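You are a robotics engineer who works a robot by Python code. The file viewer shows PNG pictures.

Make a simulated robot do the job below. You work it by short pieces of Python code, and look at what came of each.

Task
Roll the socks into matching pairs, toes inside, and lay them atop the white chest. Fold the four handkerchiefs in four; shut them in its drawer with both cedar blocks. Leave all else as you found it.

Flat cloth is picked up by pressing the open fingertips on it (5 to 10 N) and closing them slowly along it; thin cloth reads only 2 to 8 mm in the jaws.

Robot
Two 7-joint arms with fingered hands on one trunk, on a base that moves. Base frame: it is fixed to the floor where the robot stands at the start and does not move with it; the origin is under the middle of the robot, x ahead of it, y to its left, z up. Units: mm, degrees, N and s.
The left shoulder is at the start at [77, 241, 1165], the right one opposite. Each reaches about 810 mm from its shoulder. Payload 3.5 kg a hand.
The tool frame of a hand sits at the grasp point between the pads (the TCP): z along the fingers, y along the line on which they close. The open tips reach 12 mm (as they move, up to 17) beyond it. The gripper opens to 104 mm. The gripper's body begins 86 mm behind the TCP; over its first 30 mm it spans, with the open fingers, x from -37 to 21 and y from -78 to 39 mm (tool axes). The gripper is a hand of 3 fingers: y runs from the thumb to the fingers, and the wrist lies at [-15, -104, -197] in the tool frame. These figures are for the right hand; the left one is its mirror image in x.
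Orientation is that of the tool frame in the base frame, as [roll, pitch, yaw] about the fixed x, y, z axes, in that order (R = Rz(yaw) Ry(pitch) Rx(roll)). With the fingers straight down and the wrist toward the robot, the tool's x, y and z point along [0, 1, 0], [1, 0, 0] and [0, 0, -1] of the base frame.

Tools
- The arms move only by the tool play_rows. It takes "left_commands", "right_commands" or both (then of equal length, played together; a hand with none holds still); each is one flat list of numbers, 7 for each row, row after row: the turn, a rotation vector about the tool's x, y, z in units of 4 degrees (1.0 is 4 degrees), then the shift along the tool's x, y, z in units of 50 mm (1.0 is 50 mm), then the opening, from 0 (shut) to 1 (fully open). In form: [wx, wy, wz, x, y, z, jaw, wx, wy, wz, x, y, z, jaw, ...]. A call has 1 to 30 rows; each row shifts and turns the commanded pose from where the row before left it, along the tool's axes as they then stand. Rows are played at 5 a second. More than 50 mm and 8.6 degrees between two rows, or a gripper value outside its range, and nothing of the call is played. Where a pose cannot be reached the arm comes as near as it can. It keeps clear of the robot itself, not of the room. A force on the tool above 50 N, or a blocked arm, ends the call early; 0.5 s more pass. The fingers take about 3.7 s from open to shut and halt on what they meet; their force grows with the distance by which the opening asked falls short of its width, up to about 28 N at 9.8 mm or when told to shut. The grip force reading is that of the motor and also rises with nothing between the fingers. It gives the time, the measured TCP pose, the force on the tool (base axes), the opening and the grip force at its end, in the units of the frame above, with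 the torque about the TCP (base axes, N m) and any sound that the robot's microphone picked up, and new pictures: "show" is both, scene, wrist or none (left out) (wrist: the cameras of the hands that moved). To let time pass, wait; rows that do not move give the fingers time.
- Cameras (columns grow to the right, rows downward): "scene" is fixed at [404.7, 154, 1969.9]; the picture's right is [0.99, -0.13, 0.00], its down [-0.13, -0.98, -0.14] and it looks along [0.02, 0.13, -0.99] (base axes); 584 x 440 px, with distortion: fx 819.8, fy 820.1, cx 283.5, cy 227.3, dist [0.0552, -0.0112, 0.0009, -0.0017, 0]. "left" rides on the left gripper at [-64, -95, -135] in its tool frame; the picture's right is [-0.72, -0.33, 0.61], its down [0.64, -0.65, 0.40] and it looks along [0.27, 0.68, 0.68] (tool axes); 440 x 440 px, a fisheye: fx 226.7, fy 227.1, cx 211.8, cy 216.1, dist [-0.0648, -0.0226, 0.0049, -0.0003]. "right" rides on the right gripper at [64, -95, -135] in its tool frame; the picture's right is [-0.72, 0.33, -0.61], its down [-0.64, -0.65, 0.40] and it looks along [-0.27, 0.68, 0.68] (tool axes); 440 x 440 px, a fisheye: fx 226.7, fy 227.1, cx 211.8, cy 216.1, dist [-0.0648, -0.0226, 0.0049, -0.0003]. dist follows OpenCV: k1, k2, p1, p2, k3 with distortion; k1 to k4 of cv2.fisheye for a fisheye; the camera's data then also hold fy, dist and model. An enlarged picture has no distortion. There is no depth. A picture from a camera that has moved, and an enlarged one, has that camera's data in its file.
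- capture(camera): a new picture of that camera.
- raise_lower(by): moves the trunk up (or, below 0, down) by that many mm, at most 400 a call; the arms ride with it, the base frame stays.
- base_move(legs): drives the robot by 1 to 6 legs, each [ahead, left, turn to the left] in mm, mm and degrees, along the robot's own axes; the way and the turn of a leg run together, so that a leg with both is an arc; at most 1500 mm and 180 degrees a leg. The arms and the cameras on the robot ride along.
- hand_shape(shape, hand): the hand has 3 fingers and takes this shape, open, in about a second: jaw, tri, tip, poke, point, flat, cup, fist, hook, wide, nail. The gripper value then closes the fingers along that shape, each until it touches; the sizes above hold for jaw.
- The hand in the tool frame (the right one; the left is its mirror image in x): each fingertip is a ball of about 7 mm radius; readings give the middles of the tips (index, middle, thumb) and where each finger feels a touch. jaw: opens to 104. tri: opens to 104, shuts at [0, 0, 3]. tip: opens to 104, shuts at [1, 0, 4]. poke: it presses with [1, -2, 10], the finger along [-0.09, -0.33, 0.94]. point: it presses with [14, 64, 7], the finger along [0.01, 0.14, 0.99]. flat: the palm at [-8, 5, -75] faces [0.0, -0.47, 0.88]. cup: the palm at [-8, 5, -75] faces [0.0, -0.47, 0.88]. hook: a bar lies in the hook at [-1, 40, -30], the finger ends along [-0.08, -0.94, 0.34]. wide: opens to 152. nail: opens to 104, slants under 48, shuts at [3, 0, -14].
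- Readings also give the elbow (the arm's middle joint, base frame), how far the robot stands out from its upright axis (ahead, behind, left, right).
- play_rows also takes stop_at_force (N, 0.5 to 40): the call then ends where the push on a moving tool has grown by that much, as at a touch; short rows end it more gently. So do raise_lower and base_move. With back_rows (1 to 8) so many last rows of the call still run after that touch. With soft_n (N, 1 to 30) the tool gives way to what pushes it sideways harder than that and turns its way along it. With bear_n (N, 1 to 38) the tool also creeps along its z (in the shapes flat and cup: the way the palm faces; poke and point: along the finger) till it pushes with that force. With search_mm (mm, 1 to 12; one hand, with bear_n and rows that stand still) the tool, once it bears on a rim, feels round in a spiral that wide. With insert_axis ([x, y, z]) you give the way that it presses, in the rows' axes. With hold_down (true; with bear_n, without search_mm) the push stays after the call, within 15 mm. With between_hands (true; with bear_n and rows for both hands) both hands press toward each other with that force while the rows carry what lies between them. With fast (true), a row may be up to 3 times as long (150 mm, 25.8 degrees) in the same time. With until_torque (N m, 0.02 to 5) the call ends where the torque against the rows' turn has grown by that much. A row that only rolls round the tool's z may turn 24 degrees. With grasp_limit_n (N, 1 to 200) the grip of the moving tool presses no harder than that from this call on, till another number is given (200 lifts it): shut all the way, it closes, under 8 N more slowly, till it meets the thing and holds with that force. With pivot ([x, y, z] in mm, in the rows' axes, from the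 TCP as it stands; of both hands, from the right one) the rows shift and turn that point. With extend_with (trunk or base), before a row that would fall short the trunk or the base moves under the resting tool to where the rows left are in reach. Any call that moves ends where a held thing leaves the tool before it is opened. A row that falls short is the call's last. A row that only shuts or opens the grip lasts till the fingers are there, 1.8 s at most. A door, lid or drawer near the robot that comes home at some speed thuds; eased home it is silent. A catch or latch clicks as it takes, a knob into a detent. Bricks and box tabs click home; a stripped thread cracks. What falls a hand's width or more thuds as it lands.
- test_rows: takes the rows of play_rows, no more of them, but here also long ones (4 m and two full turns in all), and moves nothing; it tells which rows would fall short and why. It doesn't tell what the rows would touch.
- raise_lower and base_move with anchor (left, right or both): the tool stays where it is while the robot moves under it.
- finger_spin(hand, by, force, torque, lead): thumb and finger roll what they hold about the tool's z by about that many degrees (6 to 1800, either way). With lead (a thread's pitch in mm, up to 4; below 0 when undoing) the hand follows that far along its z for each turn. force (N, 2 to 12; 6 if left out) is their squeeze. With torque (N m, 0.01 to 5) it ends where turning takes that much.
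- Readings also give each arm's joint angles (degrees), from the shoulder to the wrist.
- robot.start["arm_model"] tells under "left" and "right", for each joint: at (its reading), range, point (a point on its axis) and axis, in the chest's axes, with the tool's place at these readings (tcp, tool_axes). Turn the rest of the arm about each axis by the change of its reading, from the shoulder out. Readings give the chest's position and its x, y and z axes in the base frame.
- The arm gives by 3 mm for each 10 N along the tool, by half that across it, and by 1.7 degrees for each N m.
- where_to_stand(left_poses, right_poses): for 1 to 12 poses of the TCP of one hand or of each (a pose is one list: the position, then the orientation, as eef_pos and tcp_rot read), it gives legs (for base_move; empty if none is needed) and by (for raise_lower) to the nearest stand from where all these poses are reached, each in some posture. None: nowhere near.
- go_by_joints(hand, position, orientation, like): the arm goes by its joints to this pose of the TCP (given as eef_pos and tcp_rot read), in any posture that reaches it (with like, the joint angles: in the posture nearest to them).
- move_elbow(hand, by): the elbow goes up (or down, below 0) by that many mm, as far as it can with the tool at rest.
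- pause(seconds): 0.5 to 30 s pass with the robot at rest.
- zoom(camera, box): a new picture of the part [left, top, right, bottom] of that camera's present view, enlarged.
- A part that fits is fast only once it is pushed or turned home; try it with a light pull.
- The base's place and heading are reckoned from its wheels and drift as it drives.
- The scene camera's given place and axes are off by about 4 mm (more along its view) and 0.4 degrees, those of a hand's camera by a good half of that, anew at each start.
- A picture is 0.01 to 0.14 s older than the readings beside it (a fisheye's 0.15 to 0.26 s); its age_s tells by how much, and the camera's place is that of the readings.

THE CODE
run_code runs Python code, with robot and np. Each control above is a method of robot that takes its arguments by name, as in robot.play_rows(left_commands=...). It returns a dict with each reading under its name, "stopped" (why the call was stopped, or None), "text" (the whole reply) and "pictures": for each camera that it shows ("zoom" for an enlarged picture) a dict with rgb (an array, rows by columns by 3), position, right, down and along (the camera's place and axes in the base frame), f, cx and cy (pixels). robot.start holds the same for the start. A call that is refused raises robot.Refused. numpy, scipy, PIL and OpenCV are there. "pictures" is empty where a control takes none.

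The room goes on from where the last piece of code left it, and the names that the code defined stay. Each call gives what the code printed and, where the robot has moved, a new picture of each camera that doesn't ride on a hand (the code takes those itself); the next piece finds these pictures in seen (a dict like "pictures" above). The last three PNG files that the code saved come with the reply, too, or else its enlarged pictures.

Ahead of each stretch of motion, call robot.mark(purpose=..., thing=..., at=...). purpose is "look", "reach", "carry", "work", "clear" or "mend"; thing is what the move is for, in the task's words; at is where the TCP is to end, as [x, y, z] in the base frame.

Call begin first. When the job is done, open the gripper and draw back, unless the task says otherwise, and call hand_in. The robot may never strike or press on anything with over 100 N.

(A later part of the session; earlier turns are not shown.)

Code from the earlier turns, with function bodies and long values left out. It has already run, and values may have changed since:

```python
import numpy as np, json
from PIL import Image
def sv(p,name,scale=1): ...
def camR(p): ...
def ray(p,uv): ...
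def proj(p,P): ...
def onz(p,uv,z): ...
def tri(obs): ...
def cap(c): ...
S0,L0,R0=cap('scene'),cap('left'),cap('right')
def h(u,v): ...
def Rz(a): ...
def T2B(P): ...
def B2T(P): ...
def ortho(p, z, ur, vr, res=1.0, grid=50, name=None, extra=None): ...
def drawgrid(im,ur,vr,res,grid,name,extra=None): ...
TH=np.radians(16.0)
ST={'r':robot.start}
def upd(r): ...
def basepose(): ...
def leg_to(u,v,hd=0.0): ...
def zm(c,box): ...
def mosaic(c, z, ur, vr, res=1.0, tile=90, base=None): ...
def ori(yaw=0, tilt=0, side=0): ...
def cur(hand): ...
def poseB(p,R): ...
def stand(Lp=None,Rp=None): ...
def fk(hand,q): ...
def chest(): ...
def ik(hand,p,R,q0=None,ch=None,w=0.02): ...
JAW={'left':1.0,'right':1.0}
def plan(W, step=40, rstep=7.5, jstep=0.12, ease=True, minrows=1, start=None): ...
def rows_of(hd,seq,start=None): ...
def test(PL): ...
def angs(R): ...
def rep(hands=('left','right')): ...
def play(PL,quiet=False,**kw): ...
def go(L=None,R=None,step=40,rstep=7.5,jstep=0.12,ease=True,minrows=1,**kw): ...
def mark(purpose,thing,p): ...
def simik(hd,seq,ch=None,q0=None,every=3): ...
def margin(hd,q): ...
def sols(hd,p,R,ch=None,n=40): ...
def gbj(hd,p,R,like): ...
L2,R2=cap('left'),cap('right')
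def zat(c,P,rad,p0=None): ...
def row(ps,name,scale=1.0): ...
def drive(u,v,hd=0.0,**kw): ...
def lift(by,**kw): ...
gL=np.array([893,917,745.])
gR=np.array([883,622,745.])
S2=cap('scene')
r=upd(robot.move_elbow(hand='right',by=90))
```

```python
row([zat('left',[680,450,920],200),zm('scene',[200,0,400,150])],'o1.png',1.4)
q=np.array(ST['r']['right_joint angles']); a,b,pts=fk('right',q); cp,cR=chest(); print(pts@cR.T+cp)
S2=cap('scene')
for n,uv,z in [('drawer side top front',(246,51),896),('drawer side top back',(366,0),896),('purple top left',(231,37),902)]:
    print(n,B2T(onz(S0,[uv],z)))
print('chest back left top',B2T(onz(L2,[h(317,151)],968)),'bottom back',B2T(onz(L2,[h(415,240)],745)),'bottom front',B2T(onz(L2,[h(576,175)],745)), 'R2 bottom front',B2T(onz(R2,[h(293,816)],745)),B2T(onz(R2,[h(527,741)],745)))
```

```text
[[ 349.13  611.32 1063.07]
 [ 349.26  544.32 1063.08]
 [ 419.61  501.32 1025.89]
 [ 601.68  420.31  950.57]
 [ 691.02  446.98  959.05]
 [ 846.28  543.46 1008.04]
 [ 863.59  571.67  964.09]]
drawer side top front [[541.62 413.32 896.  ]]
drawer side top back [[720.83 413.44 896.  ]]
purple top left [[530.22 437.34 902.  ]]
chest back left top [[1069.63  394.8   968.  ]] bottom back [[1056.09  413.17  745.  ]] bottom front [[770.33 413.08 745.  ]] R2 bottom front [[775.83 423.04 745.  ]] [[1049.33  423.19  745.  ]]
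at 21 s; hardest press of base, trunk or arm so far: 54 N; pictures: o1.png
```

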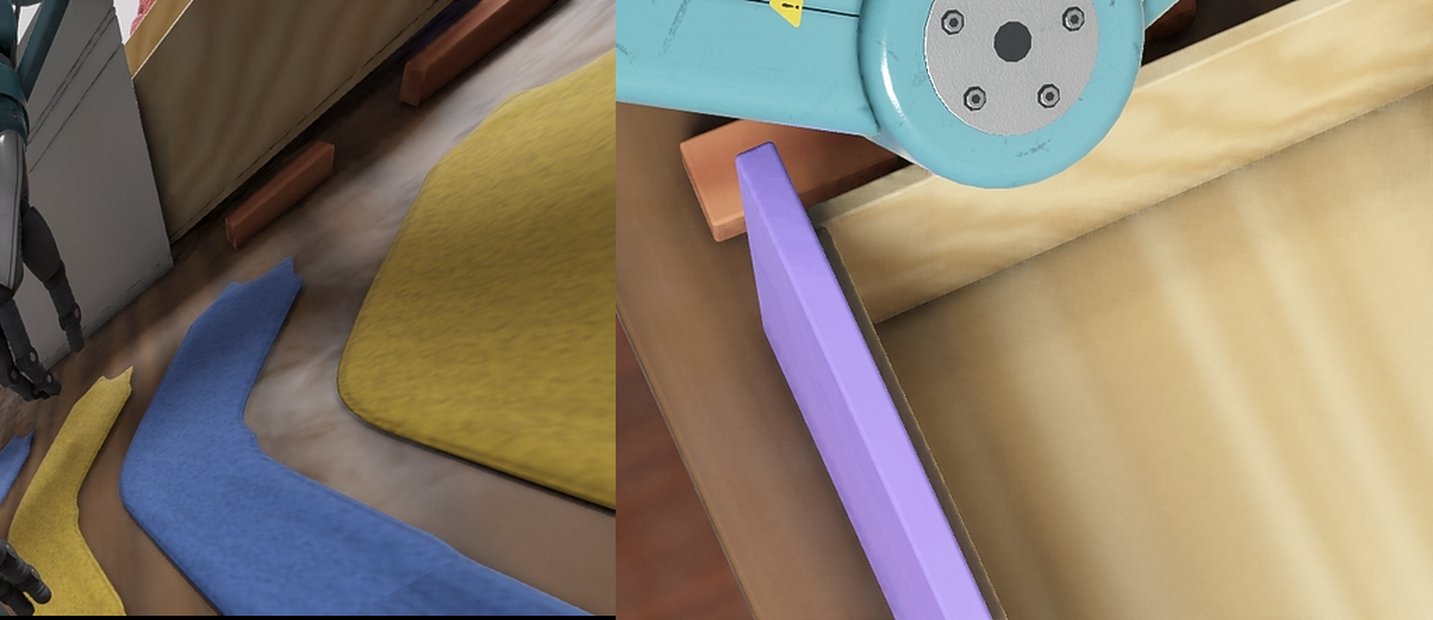

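```python
BOX={'drawer':([528,-185,745],[780,440,903]),'chest':([770,-185,745],[1065,428,970]),'table':([470,-200,700],[1185,1615,745]),'wall':([1185,-2000,0],[1400,3000,2500])}
def boxd(P,b):
    lo,hi=np.array(b[0]),np.array(b[1]); return np.linalg.norm(np.maximum(np.maximum(lo-P,P-hi),0),axis=-1)
def clear(hd,pts,p,R):
    m=1 if hd=='right' else -1; out={}
    segs={'upper':(pts[2],pts[3],50),'fore':(pts[3],pts[4],55),'fore2':(pts[4],pts[5],55),'hand':(pts[5],p+R@[0,-25,-100],45),'cam':(p+R@[m*64,-95,-135],p+R@[m*64,-95,-135],25)}
    for n,(a,b,r) in segs.items():
        P=a+np.linspace(0,1,8)[:,None]*(b-a)
        for k,bx in BOX.items(): out[n+'-'+k]=boxd(P,bx).min()-r
    k=min(out,key=out.get); return k,round(float(out[k]))
def chk(PL,ch=None,q0=None,v=False):
    res={}
    for hd,seq in PL.items():
        q=None if q0 is None else q0[hd]; worst=('',999); me=0; mm=999
        for i,(p,R,j) in enumerate(seq):
            q,e,pts=ik(hd,p,R,q,ch); c=clear(hd,pts,p,R); me=max(me,e); mm=min(mm,margin(hd,q).min())
            if c[1]<worst[1]: worst=(c[0],c[1],i)
            if v: print(hd,i,p.round(0),q.round(0),pts[3].round(0),c,round(e,1))
        print(hd,'rows',len(seq),'ikerr',round(me,1),'jmargin',round(mm),'clear',worst,'q',q.round(0),'elb',pts[3].round(0)); res[hd]=q
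    return res
cp,cR=chest()
print('now'); chk({'right':[(*cur('right'),0)]})
for d in ([0,100,0],[0,130,0]):
    chk({'right':[(*cur('right'),0),(gR+[0,0,12],ori(55),0),(gR+[-150,0,120],ori(55),0),(gR+[-291,6,12],ori(55),0)],'left':[(*cur('left'),0),(gL+[0,0,12],ori(-58),0),(gL+[-150,0,120],ori(-58),0),(gL+[-291,6,12],ori(-58),0)]},ch=(cp+d,cR),v=True)
```

```text
now
right rows 1 ikerr 0.0 jmargin 43 clear ('fore-drawer', -7, 0) q [ 77.  29. -50.  73.  75. -72. -28.] elb [602. 420. 951.]
right 0 [889. 640. 811.] [ 76.  37. -45.  69.  82. -75. -41.] [579. 478. 957.] ('fore-drawer', 11) 0.0
right 1 [883. 622. 757.] [ 70.  39. -45.  69.  81. -68. -41.] [562. 471. 935.] ('fore-drawer', -11) 0.0
right 2 [733. 622. 865.] [ 63.  67. -39. 116.  90. -70. -14.] [464. 374. 989.] ('fore-drawer', 44) 0.0
right 3 [592. 628. 757.] [ 45.  92. -59. 141.  69. -33.  -3.] [ 369.  342. 1059.] ('fore2-drawer', 33) 0.0
right rows 4 ikerr 0.0 jmargin 3 clear ('fore-drawer', -11, 1) q [ 45.  92. -59. 141.  69. -33.  -3.] elb [ 369.  342. 1059.]
left 0 [891. 923. 794.] [ 76.  12. -47.  66.  62. -72. -22.] [ 619. 1167.  933.] ('hand-table', 104) 0.0
left 1 [893. 917. 757.] [ 73.  10. -49.  63.  60. -67. -24.] [ 613. 1158.  920.] ('hand-table', 67) 0.0
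left 2 [743. 917. 865.] [ 69.  22. -46. 113.  58. -89.   9.] [ 592. 1222.  911.] ('fore-table', 111) 0.0
left 3 [602. 923. 757.] [ 45.  32. -57. 139.  36. -84.  19.] [ 495. 1266.  838.] ('fore-table', 38) 0.0
left rows 4 ikerr 0.0 jmargin 5 clear ('fore-table', 38, 3) q [ 45.  32. -57. 139.  36. -84.  19.] elb [ 495. 1266.  838.]
right 0 [889. 640. 811.] [ 76.  39. -44.  66.  84. -76. -45.] [574. 499. 960.] ('fore-drawer', 27) 0.0
right 1 [883. 622. 757.] [ 70.  41. -44.  65.  83. -70. -46.] [558. 494. 939.] ('fore-drawer', 2) 0.0
right 2 [733. 622. 865.] [ 61.  71. -38. 113.  94. -69. -21.] [ 447.  395. 1000.] ('fore-drawer', 56) 0.0
right 3 [592. 628. 757.] [ 47.  97. -62. 138.  81. -29. -16.] [ 355.  372. 1081.] ('fore2-drawer', 41) 0.0
right rows 4 ikerr 0.0 jmargin 6 clear ('fore-drawer', 2, 1) q [ 47.  97. -62. 138.  81. -29. -16.] elb [ 355.  372. 1081.]
left 0 [891. 923. 794.] [ 77.   8. -49.  63.  60. -70. -21.] [ 623. 1175.  937.] ('hand-table', 104) 0.0
left 1 [893. 917. 757.] [ 75.   6. -50.  59.  58. -66. -22.] [ 618. 1166.  924.] ('hand-table', 67) 0.0
left 2 [743. 917. 865.] [ 70.  18. -48. 110.  55. -89.  11.] [ 600. 1226.  911.] ('fore-table', 111) 0.0
left 3 [602. 923. 757.] [ 47.  26. -60. 136.  33. -86.  22.] [ 510. 1267.  832.] ('fore-table', 32) 0.0
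left rows 4 ikerr 0.0 jmargin 8 clear ('fore-table', 32, 3) q [ 47.  26. -60. 136.  33. -86.  22.] elb [ 510. 1267.  832.]
at 21 s; hardest press of base, trunk or arm so far: 54 N; pictures: none, as the robot has not moved
```

```python
mark('mend','yellow sock',cur('right')[0])
drive(233,895,0,anchor='both'); rep()
c=chk({'right':[(*cur('right'),0)]})
if not ST['r']['stopped']:
    r=upd(robot.move_elbow(hand='right',by=70)); rep(['right']); chk({'right':[(*cur('right'),0),(gR+[0,0,12],ori(55),0)]},v=True)
print([l for l in ST['r']['text'].split('\n') if 'leant' in l or 'reach' in l])
```

```text
base [231.1  895.91] -0.09999999999999964 stopped None
left p [892.3 923.5 794.1] yaw/tilt/side [-58.4   0.1  -0.3] F [-0.2  0.2  0.5] w 41.6 grip 0.0 tips [[-6.9, 28.5, 3.6], [11.8, 29.3, 3.6], [-0.7, -29.7, 3.0]] q [76.8, 9.5, -47.3, 63.1, 60.8, -71.1, -22.7] elb [ 618. 1166.  936.]
right p [889.1 640.5 810. ] yaw/tilt/side [59.4  0.  -0.4] F [ 0.1 -0.1  0.1] w 43.0 grip 0.2 tips [[6.5, 29.6, 4.2], [-11.4, 28.9, 4.2], [0.4, -30.7, 3.5]] q [76.1, 37.1, -44.2, 66.7, 82.1, -75.7, -43.2] elb [577. 490. 958.]
t 23.9 stopped None []
right rows 1 ikerr 0.0 jmargin 39 clear ('fore-drawer', 19, 0) q [ 76.  37. -44.  67.  82. -76. -43.] elb [578. 489. 958.]
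right p [889.1 640.6 810. ] yaw/tilt/side [59.3  0.  -0.5] F [0.4 0.2 0. ] w 43.0 grip 0.2 tips [[6.5, 29.6, 4.2], [-11.4, 28.9, 4.2], [0.4, -30.7, 3.5]] q [95.1, 44.3, -83.0, 66.6, 108.2, -58.4, -44.9] elb [ 580.  465. 1025.]
t 25.3 stopped None []
right 0 [889. 641. 810.] [ 95.  44. -83.  67. 108. -58. -45.] [ 579.  465. 1025.] ('fore2-chest', 34) 0.0
right 1 [883. 622. 757.] [ 89.  46. -84.  66. 108. -52. -45.] [ 569.  458. 1003.] ('fore2-chest', 16) 0.0
right rows 2 ikerr 0.0 jmargin 56 clear ('fore2-chest', 16, 1) q [ 89.  46. -84.  66. 108. -52. -45.] elb [ 569.  458. 1003.]
[]
at 25 s; hardest press of base, trunk or arm so far: 54 N; pictures: scene
```

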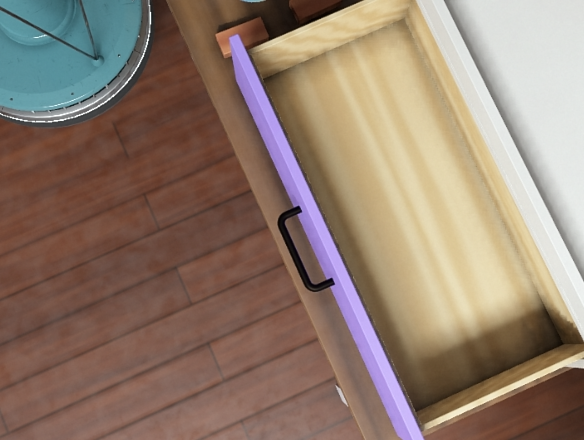

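```python
def two(ur,vr,z=745,res=1.0,grid=50,name='o1.png',tile=110,extra=None,cams=('right','left')):
    ims=[]
    for c in cams:
        a=mosaic(c,z,ur,vr,res,tile=tile); drawgrid(a,ur,vr,res,grid,name,extra); ims.append(np.array(Image.open(name)))
    Image.fromarray((np.hstack if ims[0].shape[1]<=1.3*ims[0].shape[0] else np.vstack)(ims)).save(name)
two((500,1050),(500,1050),res=0.8,extra=[gL,gR])
chk({'right':[(gR+[0,5,12],ori(45),0)]})
```

```text
right rows 1 ikerr 0.0 jmargin 60 clear ('fore2-chest', 27, 0) q [ 91.  48. -87.  74.  99. -45. -27.] elb [ 562.  449. 1009.]
at 25 s; hardest press of base, trunk or arm so far: 54 N; pictures: o1.png
```

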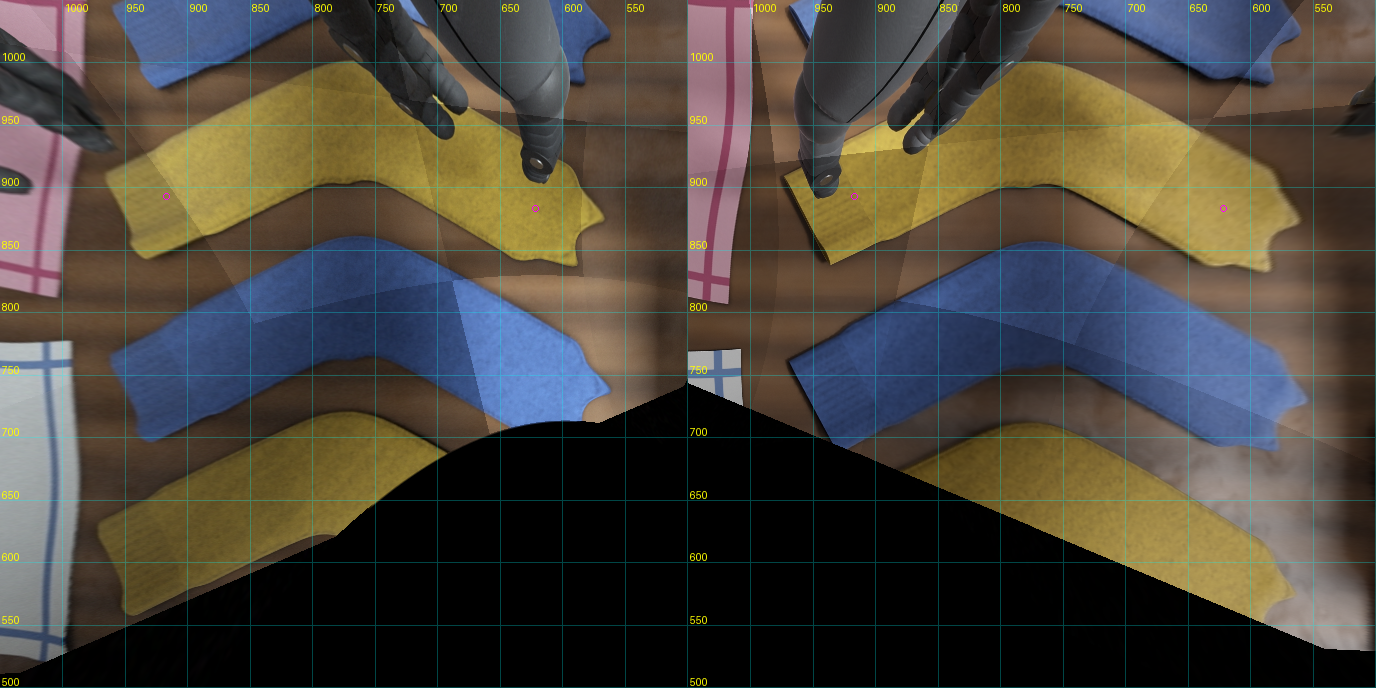

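```python
gR=np.array([884,623,745.])
mark('reach','yellow sock',gR+[0,0,12])
go(L=[(gL+[0,0,19],ori(-60),0.42)],R=[(gR+[0,0,19],ori(47),0.42)],step=15)
def still(hands,js,**kw):
    r=upd(robot.play_rows(**{hd+'_commands':[x for j in js for x in (0,0,0,0,0,0,float(j))] for hd in hands},**kw))
    for hd in hands: JAW[hd]=float(js[-1])
    rep(hands); return r
if not ST['r']['stopped']:
    r=still(['left','right'],[0.42]*5,bear_n=6); print(r['text'][-500:])
```

```text
left p [892.5 916.7 764.4] yaw/tilt/side [-60.   -0.3   0. ] F [-0.1  0.2  0.4] w 41.6 grip 0.0 tips [[-6.9, 28.5, 3.6], [11.8, 29.3, 3.6], [-0.7, -29.7, 3.0]] q [75.1, 7.5, -48.2, 58.6, 60.5, -67.8, -27.0] elb [ 614. 1155.  929.]
right p [883.5 623.5 764. ] yaw/tilt/side [47.2 -0.3  0.1] F [ 0.2  0.6 -0.1] w 43.0 grip 0.0 tips [[6.5, 29.6, 4.2], [-11.4, 28.9, 4.2], [0.4, -30.7, 3.5]] q [91.9, 48.1, -87.9, 72.0, 102.5, -46.9, -31.5] elb [ 564.  450. 1014.]
t 26.6 stopped None []
left p [892.7 917.  753.4] yaw/tilt/side [-60.   -0.2   0.1] F [-0.   0.3  2.9] w 41.6 grip 0.1 tips [[-5.6, 28.7, 3.8], [11.8, 29.3, 3.6], [-0.7, -29.7, 3.0]] q [74.3, 7.2, -48.2, 57.4, 60.4, -66.5, -28.1] elb [ 612. 1153.  925.]
right p [883.7 623.8 753.8] yaw/tilt/side [47.2 -0.1  0.1] F [-0.1 -0.1  2.9] w 43.0 grip 0.0 tips [[6.1, 27.8, 4.4], [-11.4, 28.9, 4.2], [0.4, -30.7, 3.5]] q [90.5, 47.6, -87.5, 70.9, 102.6, -45.9, -32.6] elb [ 564.  452. 1008.]
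t 28.0 stopped None []
45.9, -32.6]
right_elbow: [418.0, 590.0, 1008.0]
left joints allow a turn about the tool's z of: [20.0, -120.0]
right joints allow a turn about the tool's z of: [160.0, -40.0]
trunk travel left (down, up): [-162.0, 592.0]
robot x, y, heading: [-24.9, 925.0, 15.9]
stands out: [710.0, 240.0, 340.0, 510.0]
chest position: [65.7, 949.9, 1069.3]
chest axes: [[0.9265, 0.2699, -0.262], [-0.2797, 0.9601, -0.0001], [0.2515, 0.0734, 0.9651]]
hardest press of base, trunk or arm so far: 54 N
stops so far: 2
at 28 s; hardest press of base, trunk or arm so far: 54 N; pictures: scene
```

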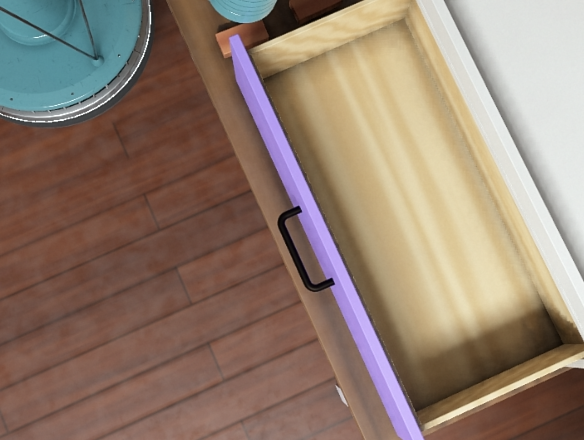

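```python
mark('work','yellow sock',cur('right')[0])
r=still(['left','right'],list(np.linspace(0.42,0,9)[1:])+[0,0],bear_n=6)
print([l for l in r['text'].split('\n') if 'touch' in l or 'feel' in l])
row([zat('left',gL,80),zat('right',gR,80)],'o1.png',1.4)
row([zat('right',gL,80),zat('left',gR,80)],'o2.png',1.4)
```

```text
left p [893.3 916.2 752. ] yaw/tilt/side [-60.    0.3   0.2] F [ 1.8 -0.3  6.6] w 5.2 grip 27.7 tips [[-7.7, 9.1, 2.9], [10.5, 4.1, 0.7], [-2.6, -5.7, 1.0]] q [74.0, 7.2, -48.1, 57.2, 60.4, -65.9, -28.5] elb [ 612. 1153.  924.]
right p [885.  623.5 752.3] yaw/tilt/side [47.2  0.1  0. ] F [1.9 0.4 5.9] w 7.3 grip 28.2 tips [[7.5, 8.4, 2.1], [-11.5, 8.1, 1.4], [1.2, -2.5, 0.6]] q [90.1, 47.4, -87.2, 70.4, 102.8, -45.7, -33.1] elb [ 565.  453. 1006.]
t 32.7 stopped None []
[]
at 33 s; hardest press of base, trunk or arm so far: 54 N; pictures: scene, o1.png, o2.png
```

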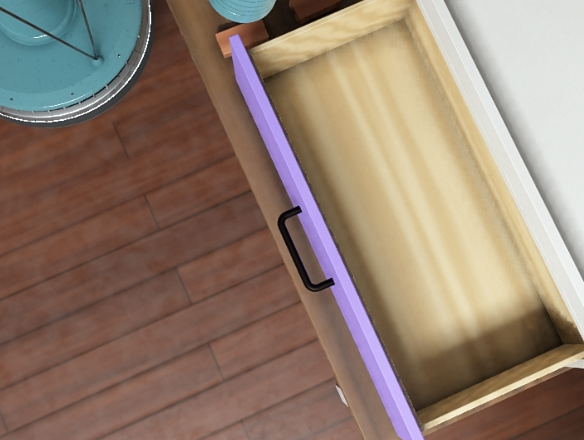

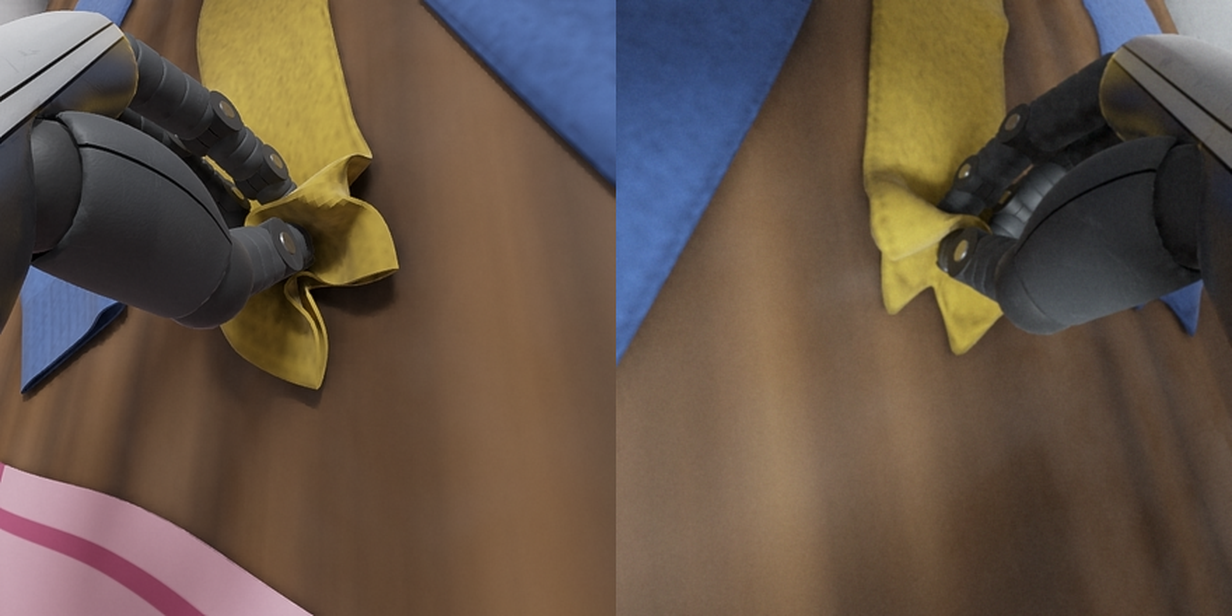

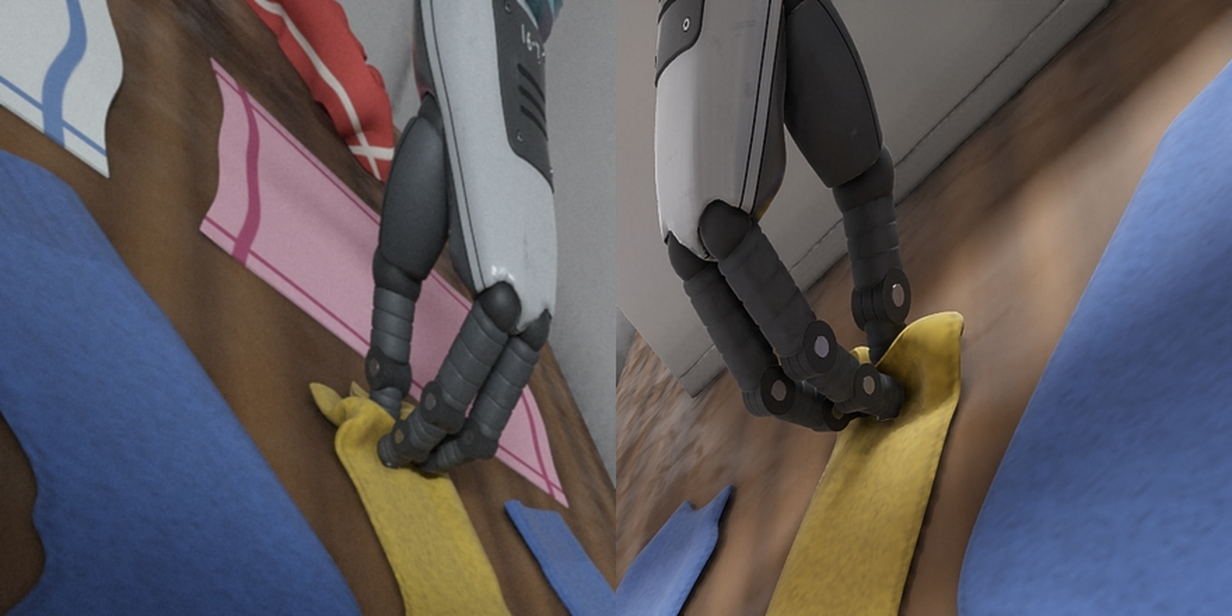

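```python
dL=np.array([np.cos(np.radians(-60)),np.sin(np.radians(-60)),0]); dR=np.array([np.cos(np.radians(55)),np.sin(np.radians(55)),0])
off=np.array([-291,6,0.])
tL=gL+off+20*dL; tR=gR+off+20*dR
mark('carry','yellow sock',tR+[0,0,18])
pl=np.array([895,902,0.]); pr=np.array([888,640,0.])
go(L=[(pl+[0,6,780],None,0),(pl+[0,0,815],None,0)],R=[(pr+[0,-6,780],None,0),(pr+[0,0,815],ori(52),0)],step=15)
lift(100); rep()
row([cap('left'),cap('right')],'o2.png',1.5)
```

```text
left p [894.7 902.4 811.7] yaw/tilt/side [-60.   -0.1   0.1] F [0.  0.1 0. ] w 1.0 grip 27.6 tips [[-6.4, 8.9, 3.7], [10.4, 3.3, 2.0], [-2.2, -5.7, 1.6]] q [79.5, 5.8, -47.1, 59.5, 60.4, -72.3, -23.6] elb [ 624. 1146.  950.]
right p [887.  639.9 811. ] yaw/tilt/side [51.9 -0.2  0. ] F [ 0.1  0.5 -0.3] w 2.4 grip 28.0 tips [[6.0, 7.3, 4.2], [-10.8, 7.1, 1.6], [0.1, -3.2, 1.5]] q [95.6, 46.7, -84.5, 72.0, 103.3, -54.3, -33.2] elb [ 572.  456. 1028.]
t 35.1 stopped None []
chest [ 289.39  894.59 1168.  ] [0.9476, 0.2761, -0.1605] None
left p [895.8 902.  909.7] yaw/tilt/side [-60.1   0.2   0.2] F [-0.1  0.   0.2] w 1.0 grip 27.6 tips [[-6.4, 8.9, 3.7], [10.4, 3.3, 2.0], [-2.2, -5.7, 1.6]] q [77.4, -4.5, -32.5, 38.0, 51.3, -71.5, -38.3] elb [ 595. 1098. 1076.]
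right p [887.4 639.4 908.7] yaw/tilt/side [51.9 -0.2 -0.2] F [ 0.2  0.  -0.4] w 2.4 grip 28.1 tips [[6.0, 7.3, 4.2], [-10.8, 7.1, 1.6], [0.1, -3.2, 1.5]] q [73.6, 31.9, -44.6, 56.5, 77.7, -72.8, -40.9] elb [ 559.  513. 1068.]
t 36.9 stopped None []
at 37 s; hardest press of base, trunk or arm so far: 54 N; pictures: scene, o2.png
```

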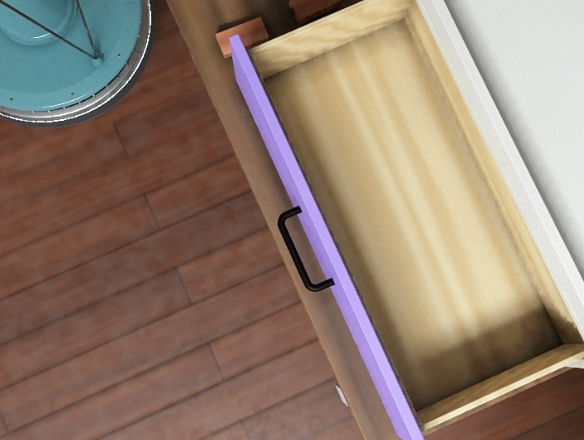

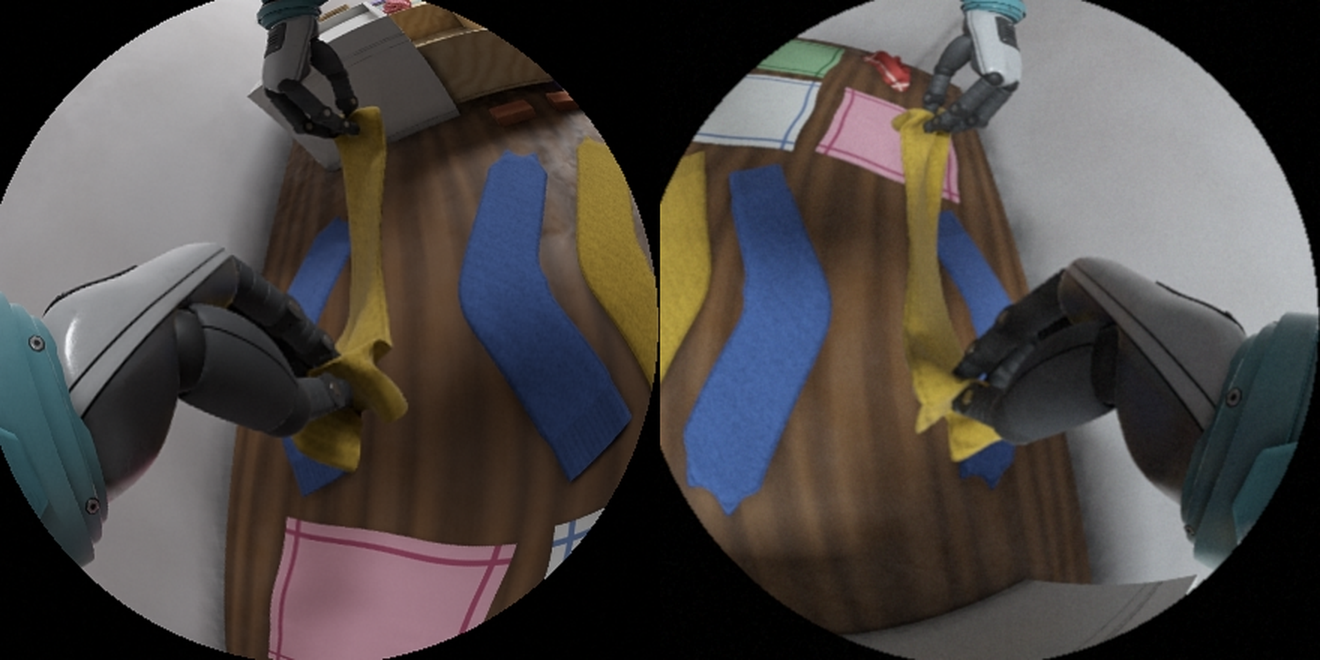

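```python
cp,cR=chest()
for d in ([-90,0,0],[-90,-40,0],[-60,0,0]):
    d=np.array(d,float)
    st={hd:(cur(hd)[0]+d,cur(hd)[1],0) for hd in ('left','right')}
    PL=plan({'left':[(tL+[85,0,135],None,0),(tL+[25,0,60],None,0),(tL+[0,0,18],None,0)],'right':[(tR+[85,0,135],None,0),(tR+[25,0,60],None,0),(tR+[0,0,18],None,0)]},start=st)
    chk(PL,ch=(cp+d,cR))
print(tL,tR)
```

```text
left rows 8 ikerr 0.0 jmargin 23 clear ('hand-table', 73, 7) q [ 34.  13. -41.  96.  37. -71. -17.] elb [ 365. 1183.  904.]
right rows 8 ikerr 0.0 jmargin 40 clear ('fore2-drawer', 49, 7) q [ 34.  57. -45. 104.  69. -49. -21.] elb [ 315.  413. 1007.]
left rows 8 ikerr 0.0 jmargin 24 clear ('hand-table', 73, 7) q [ 32.  17. -37.  99.  41. -72. -21.] elb [ 353. 1169.  904.]
right rows 8 ikerr 0.0 jmargin 38 clear ('fore2-drawer', 40, 7) q [ 36.  52. -47. 106.  62. -51. -14.] elb [328. 389. 993.]
left rows 9 ikerr 0.0 jmargin 23 clear ('hand-table', 73, 8) q [ 31.  15. -42. 103.  35. -72. -13.] elb [ 376. 1193.  896.]
right rows 9 ikerr 0.0 jmargin 33 clear ('fore2-drawer', 47, 8) q [ 29.  61. -45. 111.  67. -45. -17.] elb [ 326.  400. 1019.]
[612.   905.68 745.  ] [604.47 645.38 745.  ]
at 37 s; hardest press of base, trunk or arm so far: 54 N; pictures: none, as the robot has not moved
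```

```python
drive(141,890,0)
PL=plan({'left':[(tL+[110,0,160],ori(-62),0),(tL+[60,0,115],ori(-62),0)],'right':[(tR+[110,0,160],ori(56),0),(tR+[60,0,115],ori(58),0)]},step=25)
chk(PL); play(PL)
two((500,850),(500,1050),res=0.8)
row([cap('left'),cap('right')],'o2.png',1.5)
```

```text
base [138.76 887.33] 0.0 stopped None
left rows 7 ikerr 0.0 jmargin 22 clear ('fore-table', 156, 6) q [ 50.  10. -36.  90.  46. -82. -19.] elb [ 430. 1163.  953.]
right rows 7 ikerr 0.0 jmargin 42 clear ('fore2-drawer', 83, 6) q [ 51.  51. -42.  96.  80. -66. -29.] elb [ 372.  427. 1026.]
left p [672.1 906.1 859.4] yaw/tilt/side [-62.1   0.2  -0.1] F [0.2 0.2 0.2] w 1.0 grip 27.8 tips [[-6.4, 8.9, 3.7], [10.4, 3.3, 2.0], [-2.2, -5.7, 1.6]] q [52.9, 13.5, -42.1, 90.2, 50.3, -77.9, -15.7] elb [ 438. 1181.  965.]
right p [664.6 644.7 859.7] yaw/tilt/side [57.9  0.1  0.2] F [-0.1  0.   0.2] w 2.4 grip 28.4 tips [[6.0, 7.3, 4.2], [-10.8, 7.1, 1.6], [0.1, -3.2, 1.5]] q [50.4, 50.4, -41.3, 96.3, 79.6, -66.6, -29.3] elb [ 371.  427. 1024.]
t 42.6 stopped None []
at 43 s; hardest press of base, trunk or arm so far: 54 N; pictures: scene, o1.png, o2.png
```

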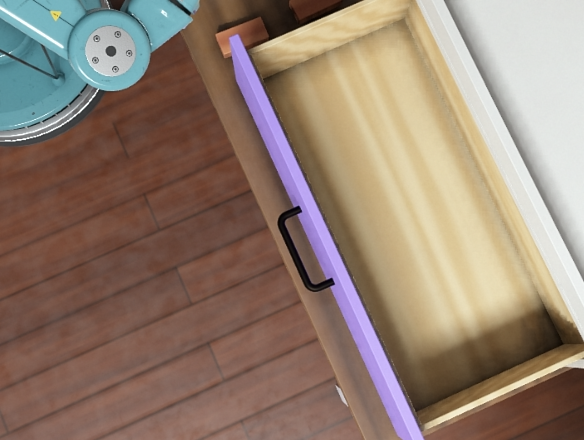

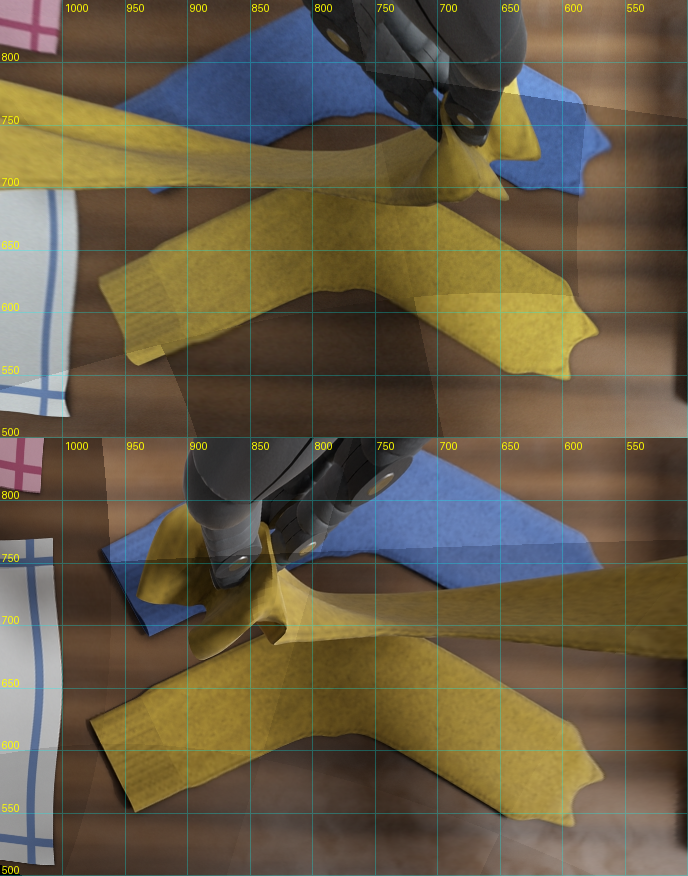

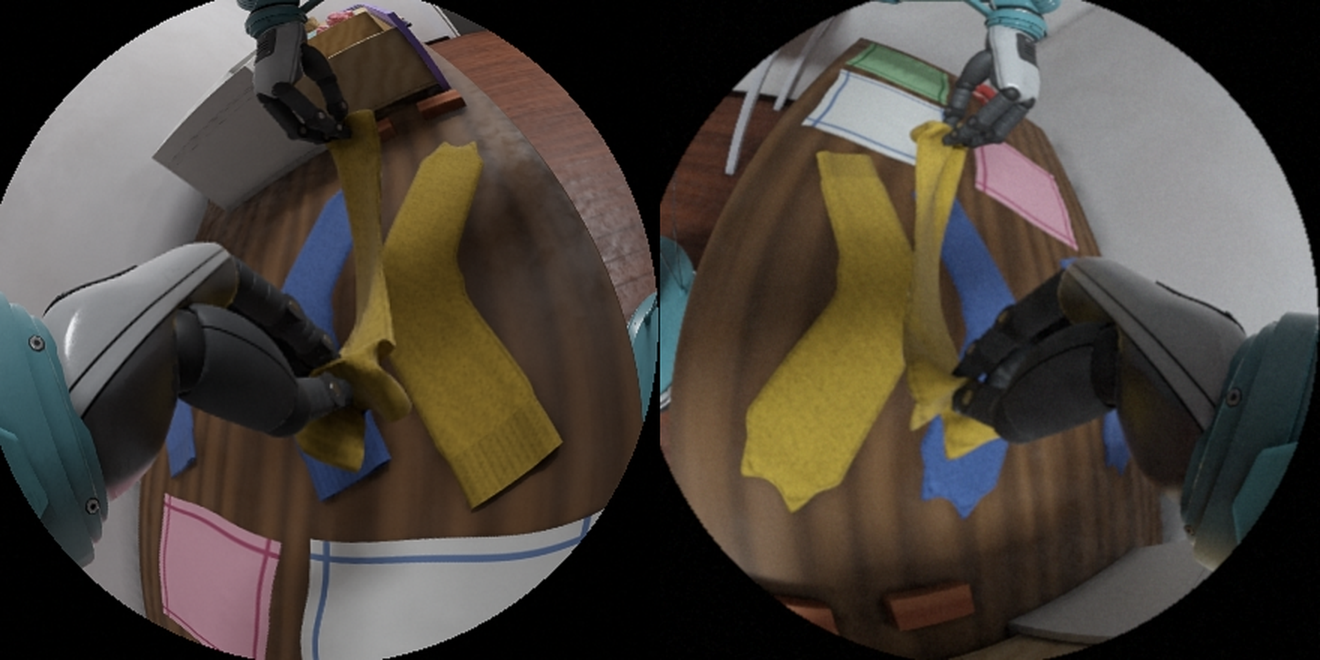

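```python
PL=plan({'left':[(tL+[42,0,85],ori(-63),0),(tL+[18,0,48],ori(-64),0),(tL+[-2,0,17],ori(-64),0)],'right':[(tR+[42,0,85],ori(59),0),(tR+[18,0,48],ori(60),0),(tR+[-2,0,17],ori(60),0)]},step=15)
play(PL)
two((500,850),(500,1050),res=0.8)
row([cap('left'),cap('right')],'o2.png',1.5)
```

```text
left p [610.1 905.5 762.5] yaw/tilt/side [-63.8  -0.1   0.4] F [-0.1  0.2  0.4] w 1.0 grip 28.1 tips [[-6.4, 8.9, 3.7], [10.4, 3.3, 2.0], [-2.2, -5.7, 1.6]] q [38.7, 17.3, -46.7, 95.7, 43.5, -67.8, -17.0] elb [ 379. 1199.  919.]
right p [602.8 645.3 762.1] yaw/tilt/side [60.  -0.3 -0.1] F [-0.1  0.1 -0.1] w 2.4 grip 28.0 tips [[6.0, 7.3, 4.2], [-10.8, 7.1, 1.6], [0.1, -3.2, 1.5]] q [34.5, 53.9, -43.2, 100.9, 75.4, -53.0, -33.8] elb [321. 416. 999.]
t 45.2 stopped None []
at 45 s; hardest press of base, trunk or arm so far: 54 N; pictures: scene, o1.png, o2.png
```

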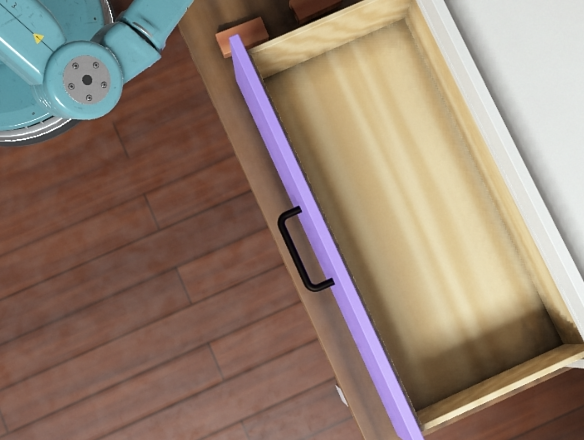

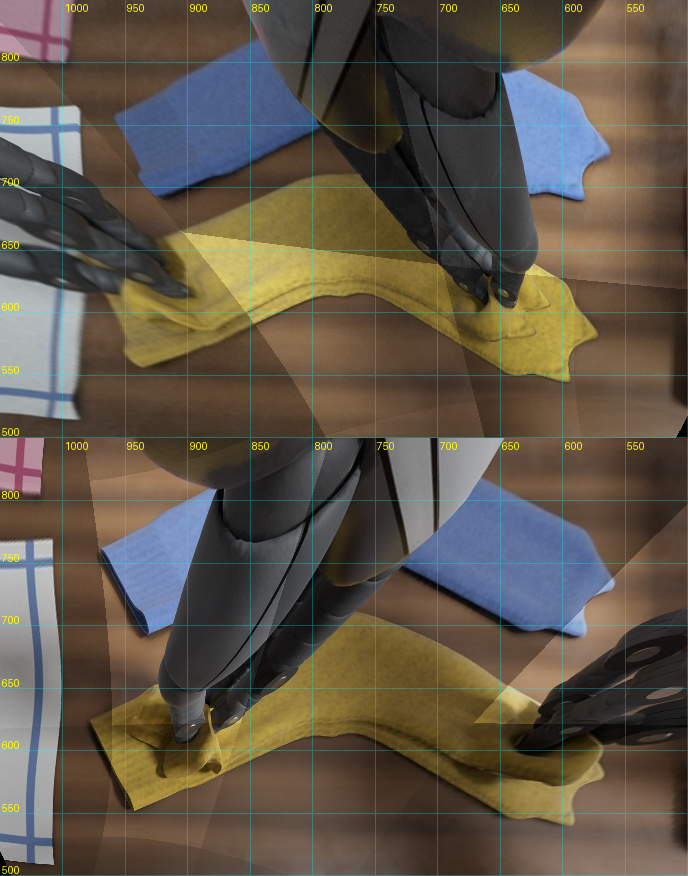

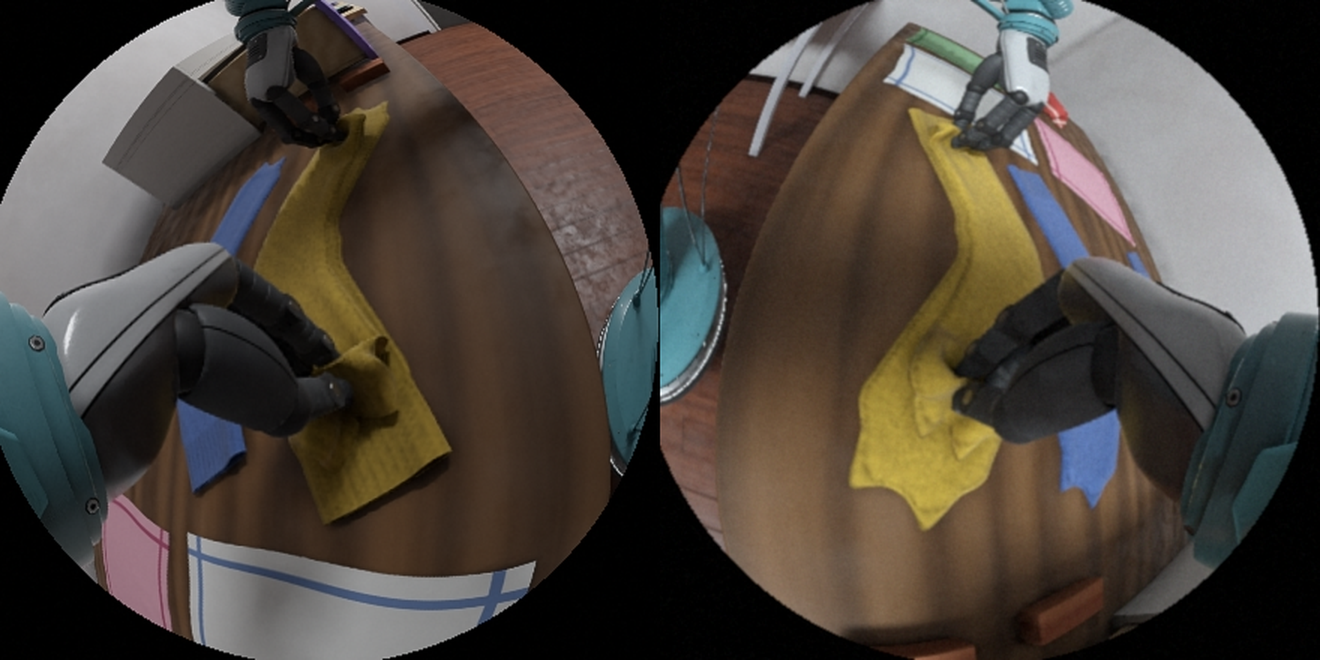

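```python
dL=np.array([np.cos(np.radians(-64)),np.sin(np.radians(-64)),0]); dR=np.array([np.cos(np.radians(60)),np.sin(np.radians(60)),0])
pL,pR=cur('left')[0],cur('right')[0]
mark('clear','yellow socks',pR-20*dR+[0,0,40])
go(L=[(pL-20*dL+[-2,0,-2],None,0.4),(pL-22*dL+[-2,0,40],None,0.42)],R=[(pR-20*dR+[-3,0,-2],None,0.4),(pR-22*dR+[-3,0,40],None,0.42)],step=15,jstep=0.06)
two((500,850),(500,1050),res=0.8)
row([zat('left',[600,915,750],80),zat('right',[590,620,750],80)],'o2.png',1.4)
```

```text
left p [598.  925.7 802.3] yaw/tilt/side [-63.8  -0.1   0.3] F [-0.4  0.   0.1] w 40.9 grip 0.0 tips [[-6.5, 28.3, 3.4], [11.3, 28.2, 3.1], [0.2, -30.3, 3.6]] q [39.3, 21.5, -44.4, 105.1, 46.1, -73.9, -13.4] elb [ 378. 1221.  926.]
right p [588. 626. 802.] yaw/tilt/side [60.  -0.3 -0.1] F [0.1 0.3 0.1] w 42.0 grip 0.1 tips [[6.0, 28.2, 4.2], [-10.7, 28.2, 4.2], [0.0, -30.2, 3.0]] q [33.6, 61.1, -39.8, 107.8, 79.8, -54.7, -31.9] elb [ 306.  393. 1027.]
t 48.1 stopped None []
at 48 s; hardest press of base, trunk or arm so far: 54 N; pictures: scene, o1.png, o2.png
```

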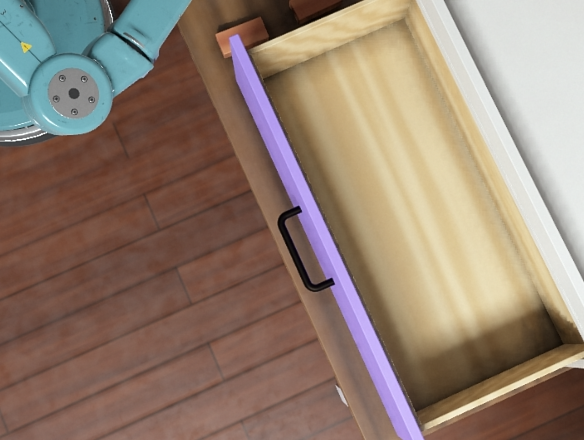

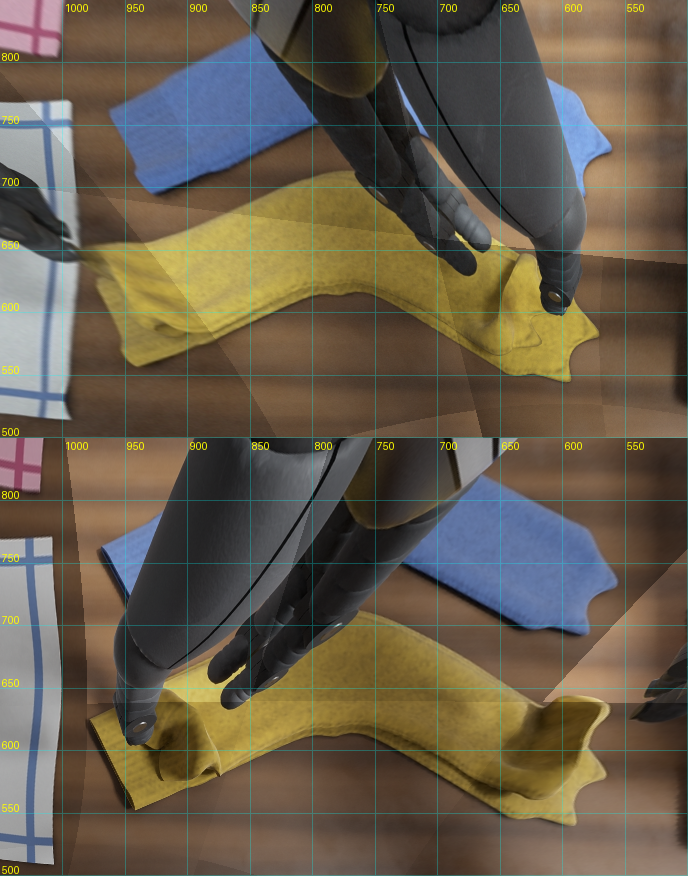

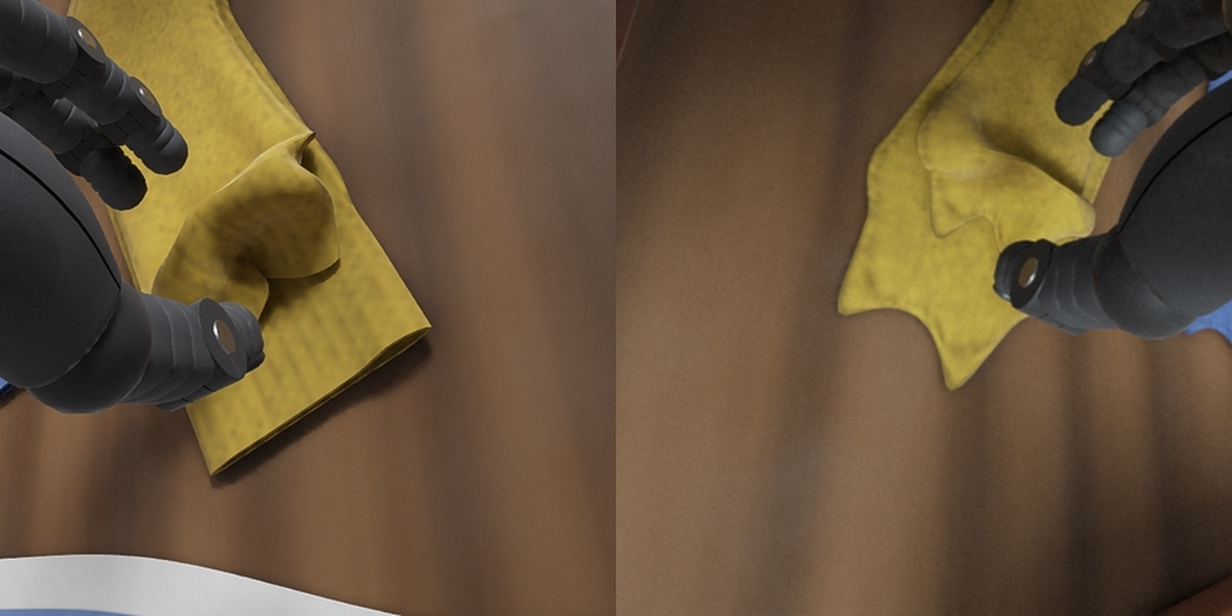

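```python
def hv(a): return np.array([np.cos(np.radians(a)),np.sin(np.radians(a)),0])
ZT=742.0
O=np.array([587.5,618.5,0]); dF=hv(60.5)
def SP(s,hh,lat=0,O_=None,a=60.5): return (O if O_ is None else O_)+s*hv(a)+lat*hv(a+90)+[0,0,hh]
PL1=plan({'right':[(SP(-4,ZT+22),ori(60.5),0.27)]},step=15)
q=chk(PL1)
PL2=plan({'right':[(SP(2,ZT+35),ori(60.5,-10),0),(SP(28,ZT+52),ori(60.5,-28),0),(SP(62,ZT+50),ori(60.5,-45),0),(SP(86,ZT+32),ori(60.5,-60),0)]},step=15,start={'right':(SP(-4,ZT+11),ori(60.5),0)})
chk(PL2,q0=q,v=True)
row([zat('right',[595,630,750],60),zat('left',[595,630,750],60)],'o2.png',1.4)
```

```text
right rows 4 ikerr 0.0 jmargin 37 clear ('fore2-drawer', 31, 3) q [ 30.  60. -41. 102.  81. -51. -39.] elb [ 300.  397. 1016.]
right 0 [586. 616. 763.] [ 33.  58. -42. 103.  77. -55. -35.] [ 309.  402. 1013.] ('fore2-drawer', 38) 0.0
right 1 [588. 619. 773.] [ 37.  57. -44. 104.  73. -61. -30.] [ 322.  407. 1014.] ('fore2-drawer', 53) 0.0
right 2 [590. 624. 782.] [ 42.  54. -47. 104.  68. -69. -24.] [ 342.  418. 1011.] ('fore2-drawer', 65) 0.0
right 3 [596. 633. 791.] [ 48.  48. -50. 102.  64. -79. -20.] [ 370.  438. 1008.] ('fore2-drawer', 70) 0.0
right 4 [602. 644. 794.] [ 54.  42. -54.  98.  61. -88. -16.] [ 399.  464. 1006.] ('fore-drawer', 72) 0.0
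right 5 [609. 657. 793.] [ 58.  35. -59.  91.  58. -94. -15.] [ 427.  496. 1006.] ('fore-drawer', 85) 0.0
right 6 [617. 670. 792.] [ 62.  28. -63.  83.  55. -99. -14.] [ 450.  531. 1008.] ('hand-table', 92) 0.0
right 7 [622. 680. 789.] [  65.   21.  -66.   74.   54. -103.  -15.] [ 466.  564. 1011.] ('hand-table', 82) 0.0
right 8 [627. 688. 781.] [  67.   15.  -69.   64.   52. -104.  -17.] [ 476.  595. 1014.] ('hand-table', 68) 0.0
right 9 [630. 693. 774.] [  68.   10.  -71.   54.   50. -104.  -19.] [ 482.  625. 1017.] ('hand-table', 56) 0.0
right rows 10 ikerr 0.0 jmargin 11 clear ('fore2-drawer', 38, 0) q [  68.   10.  -71.   54.   50. -104.  -19.] elb [ 482.  625. 1017.]
at 48 s; hardest press of base, trunk or arm so far: 54 N; pictures: o2.png
```

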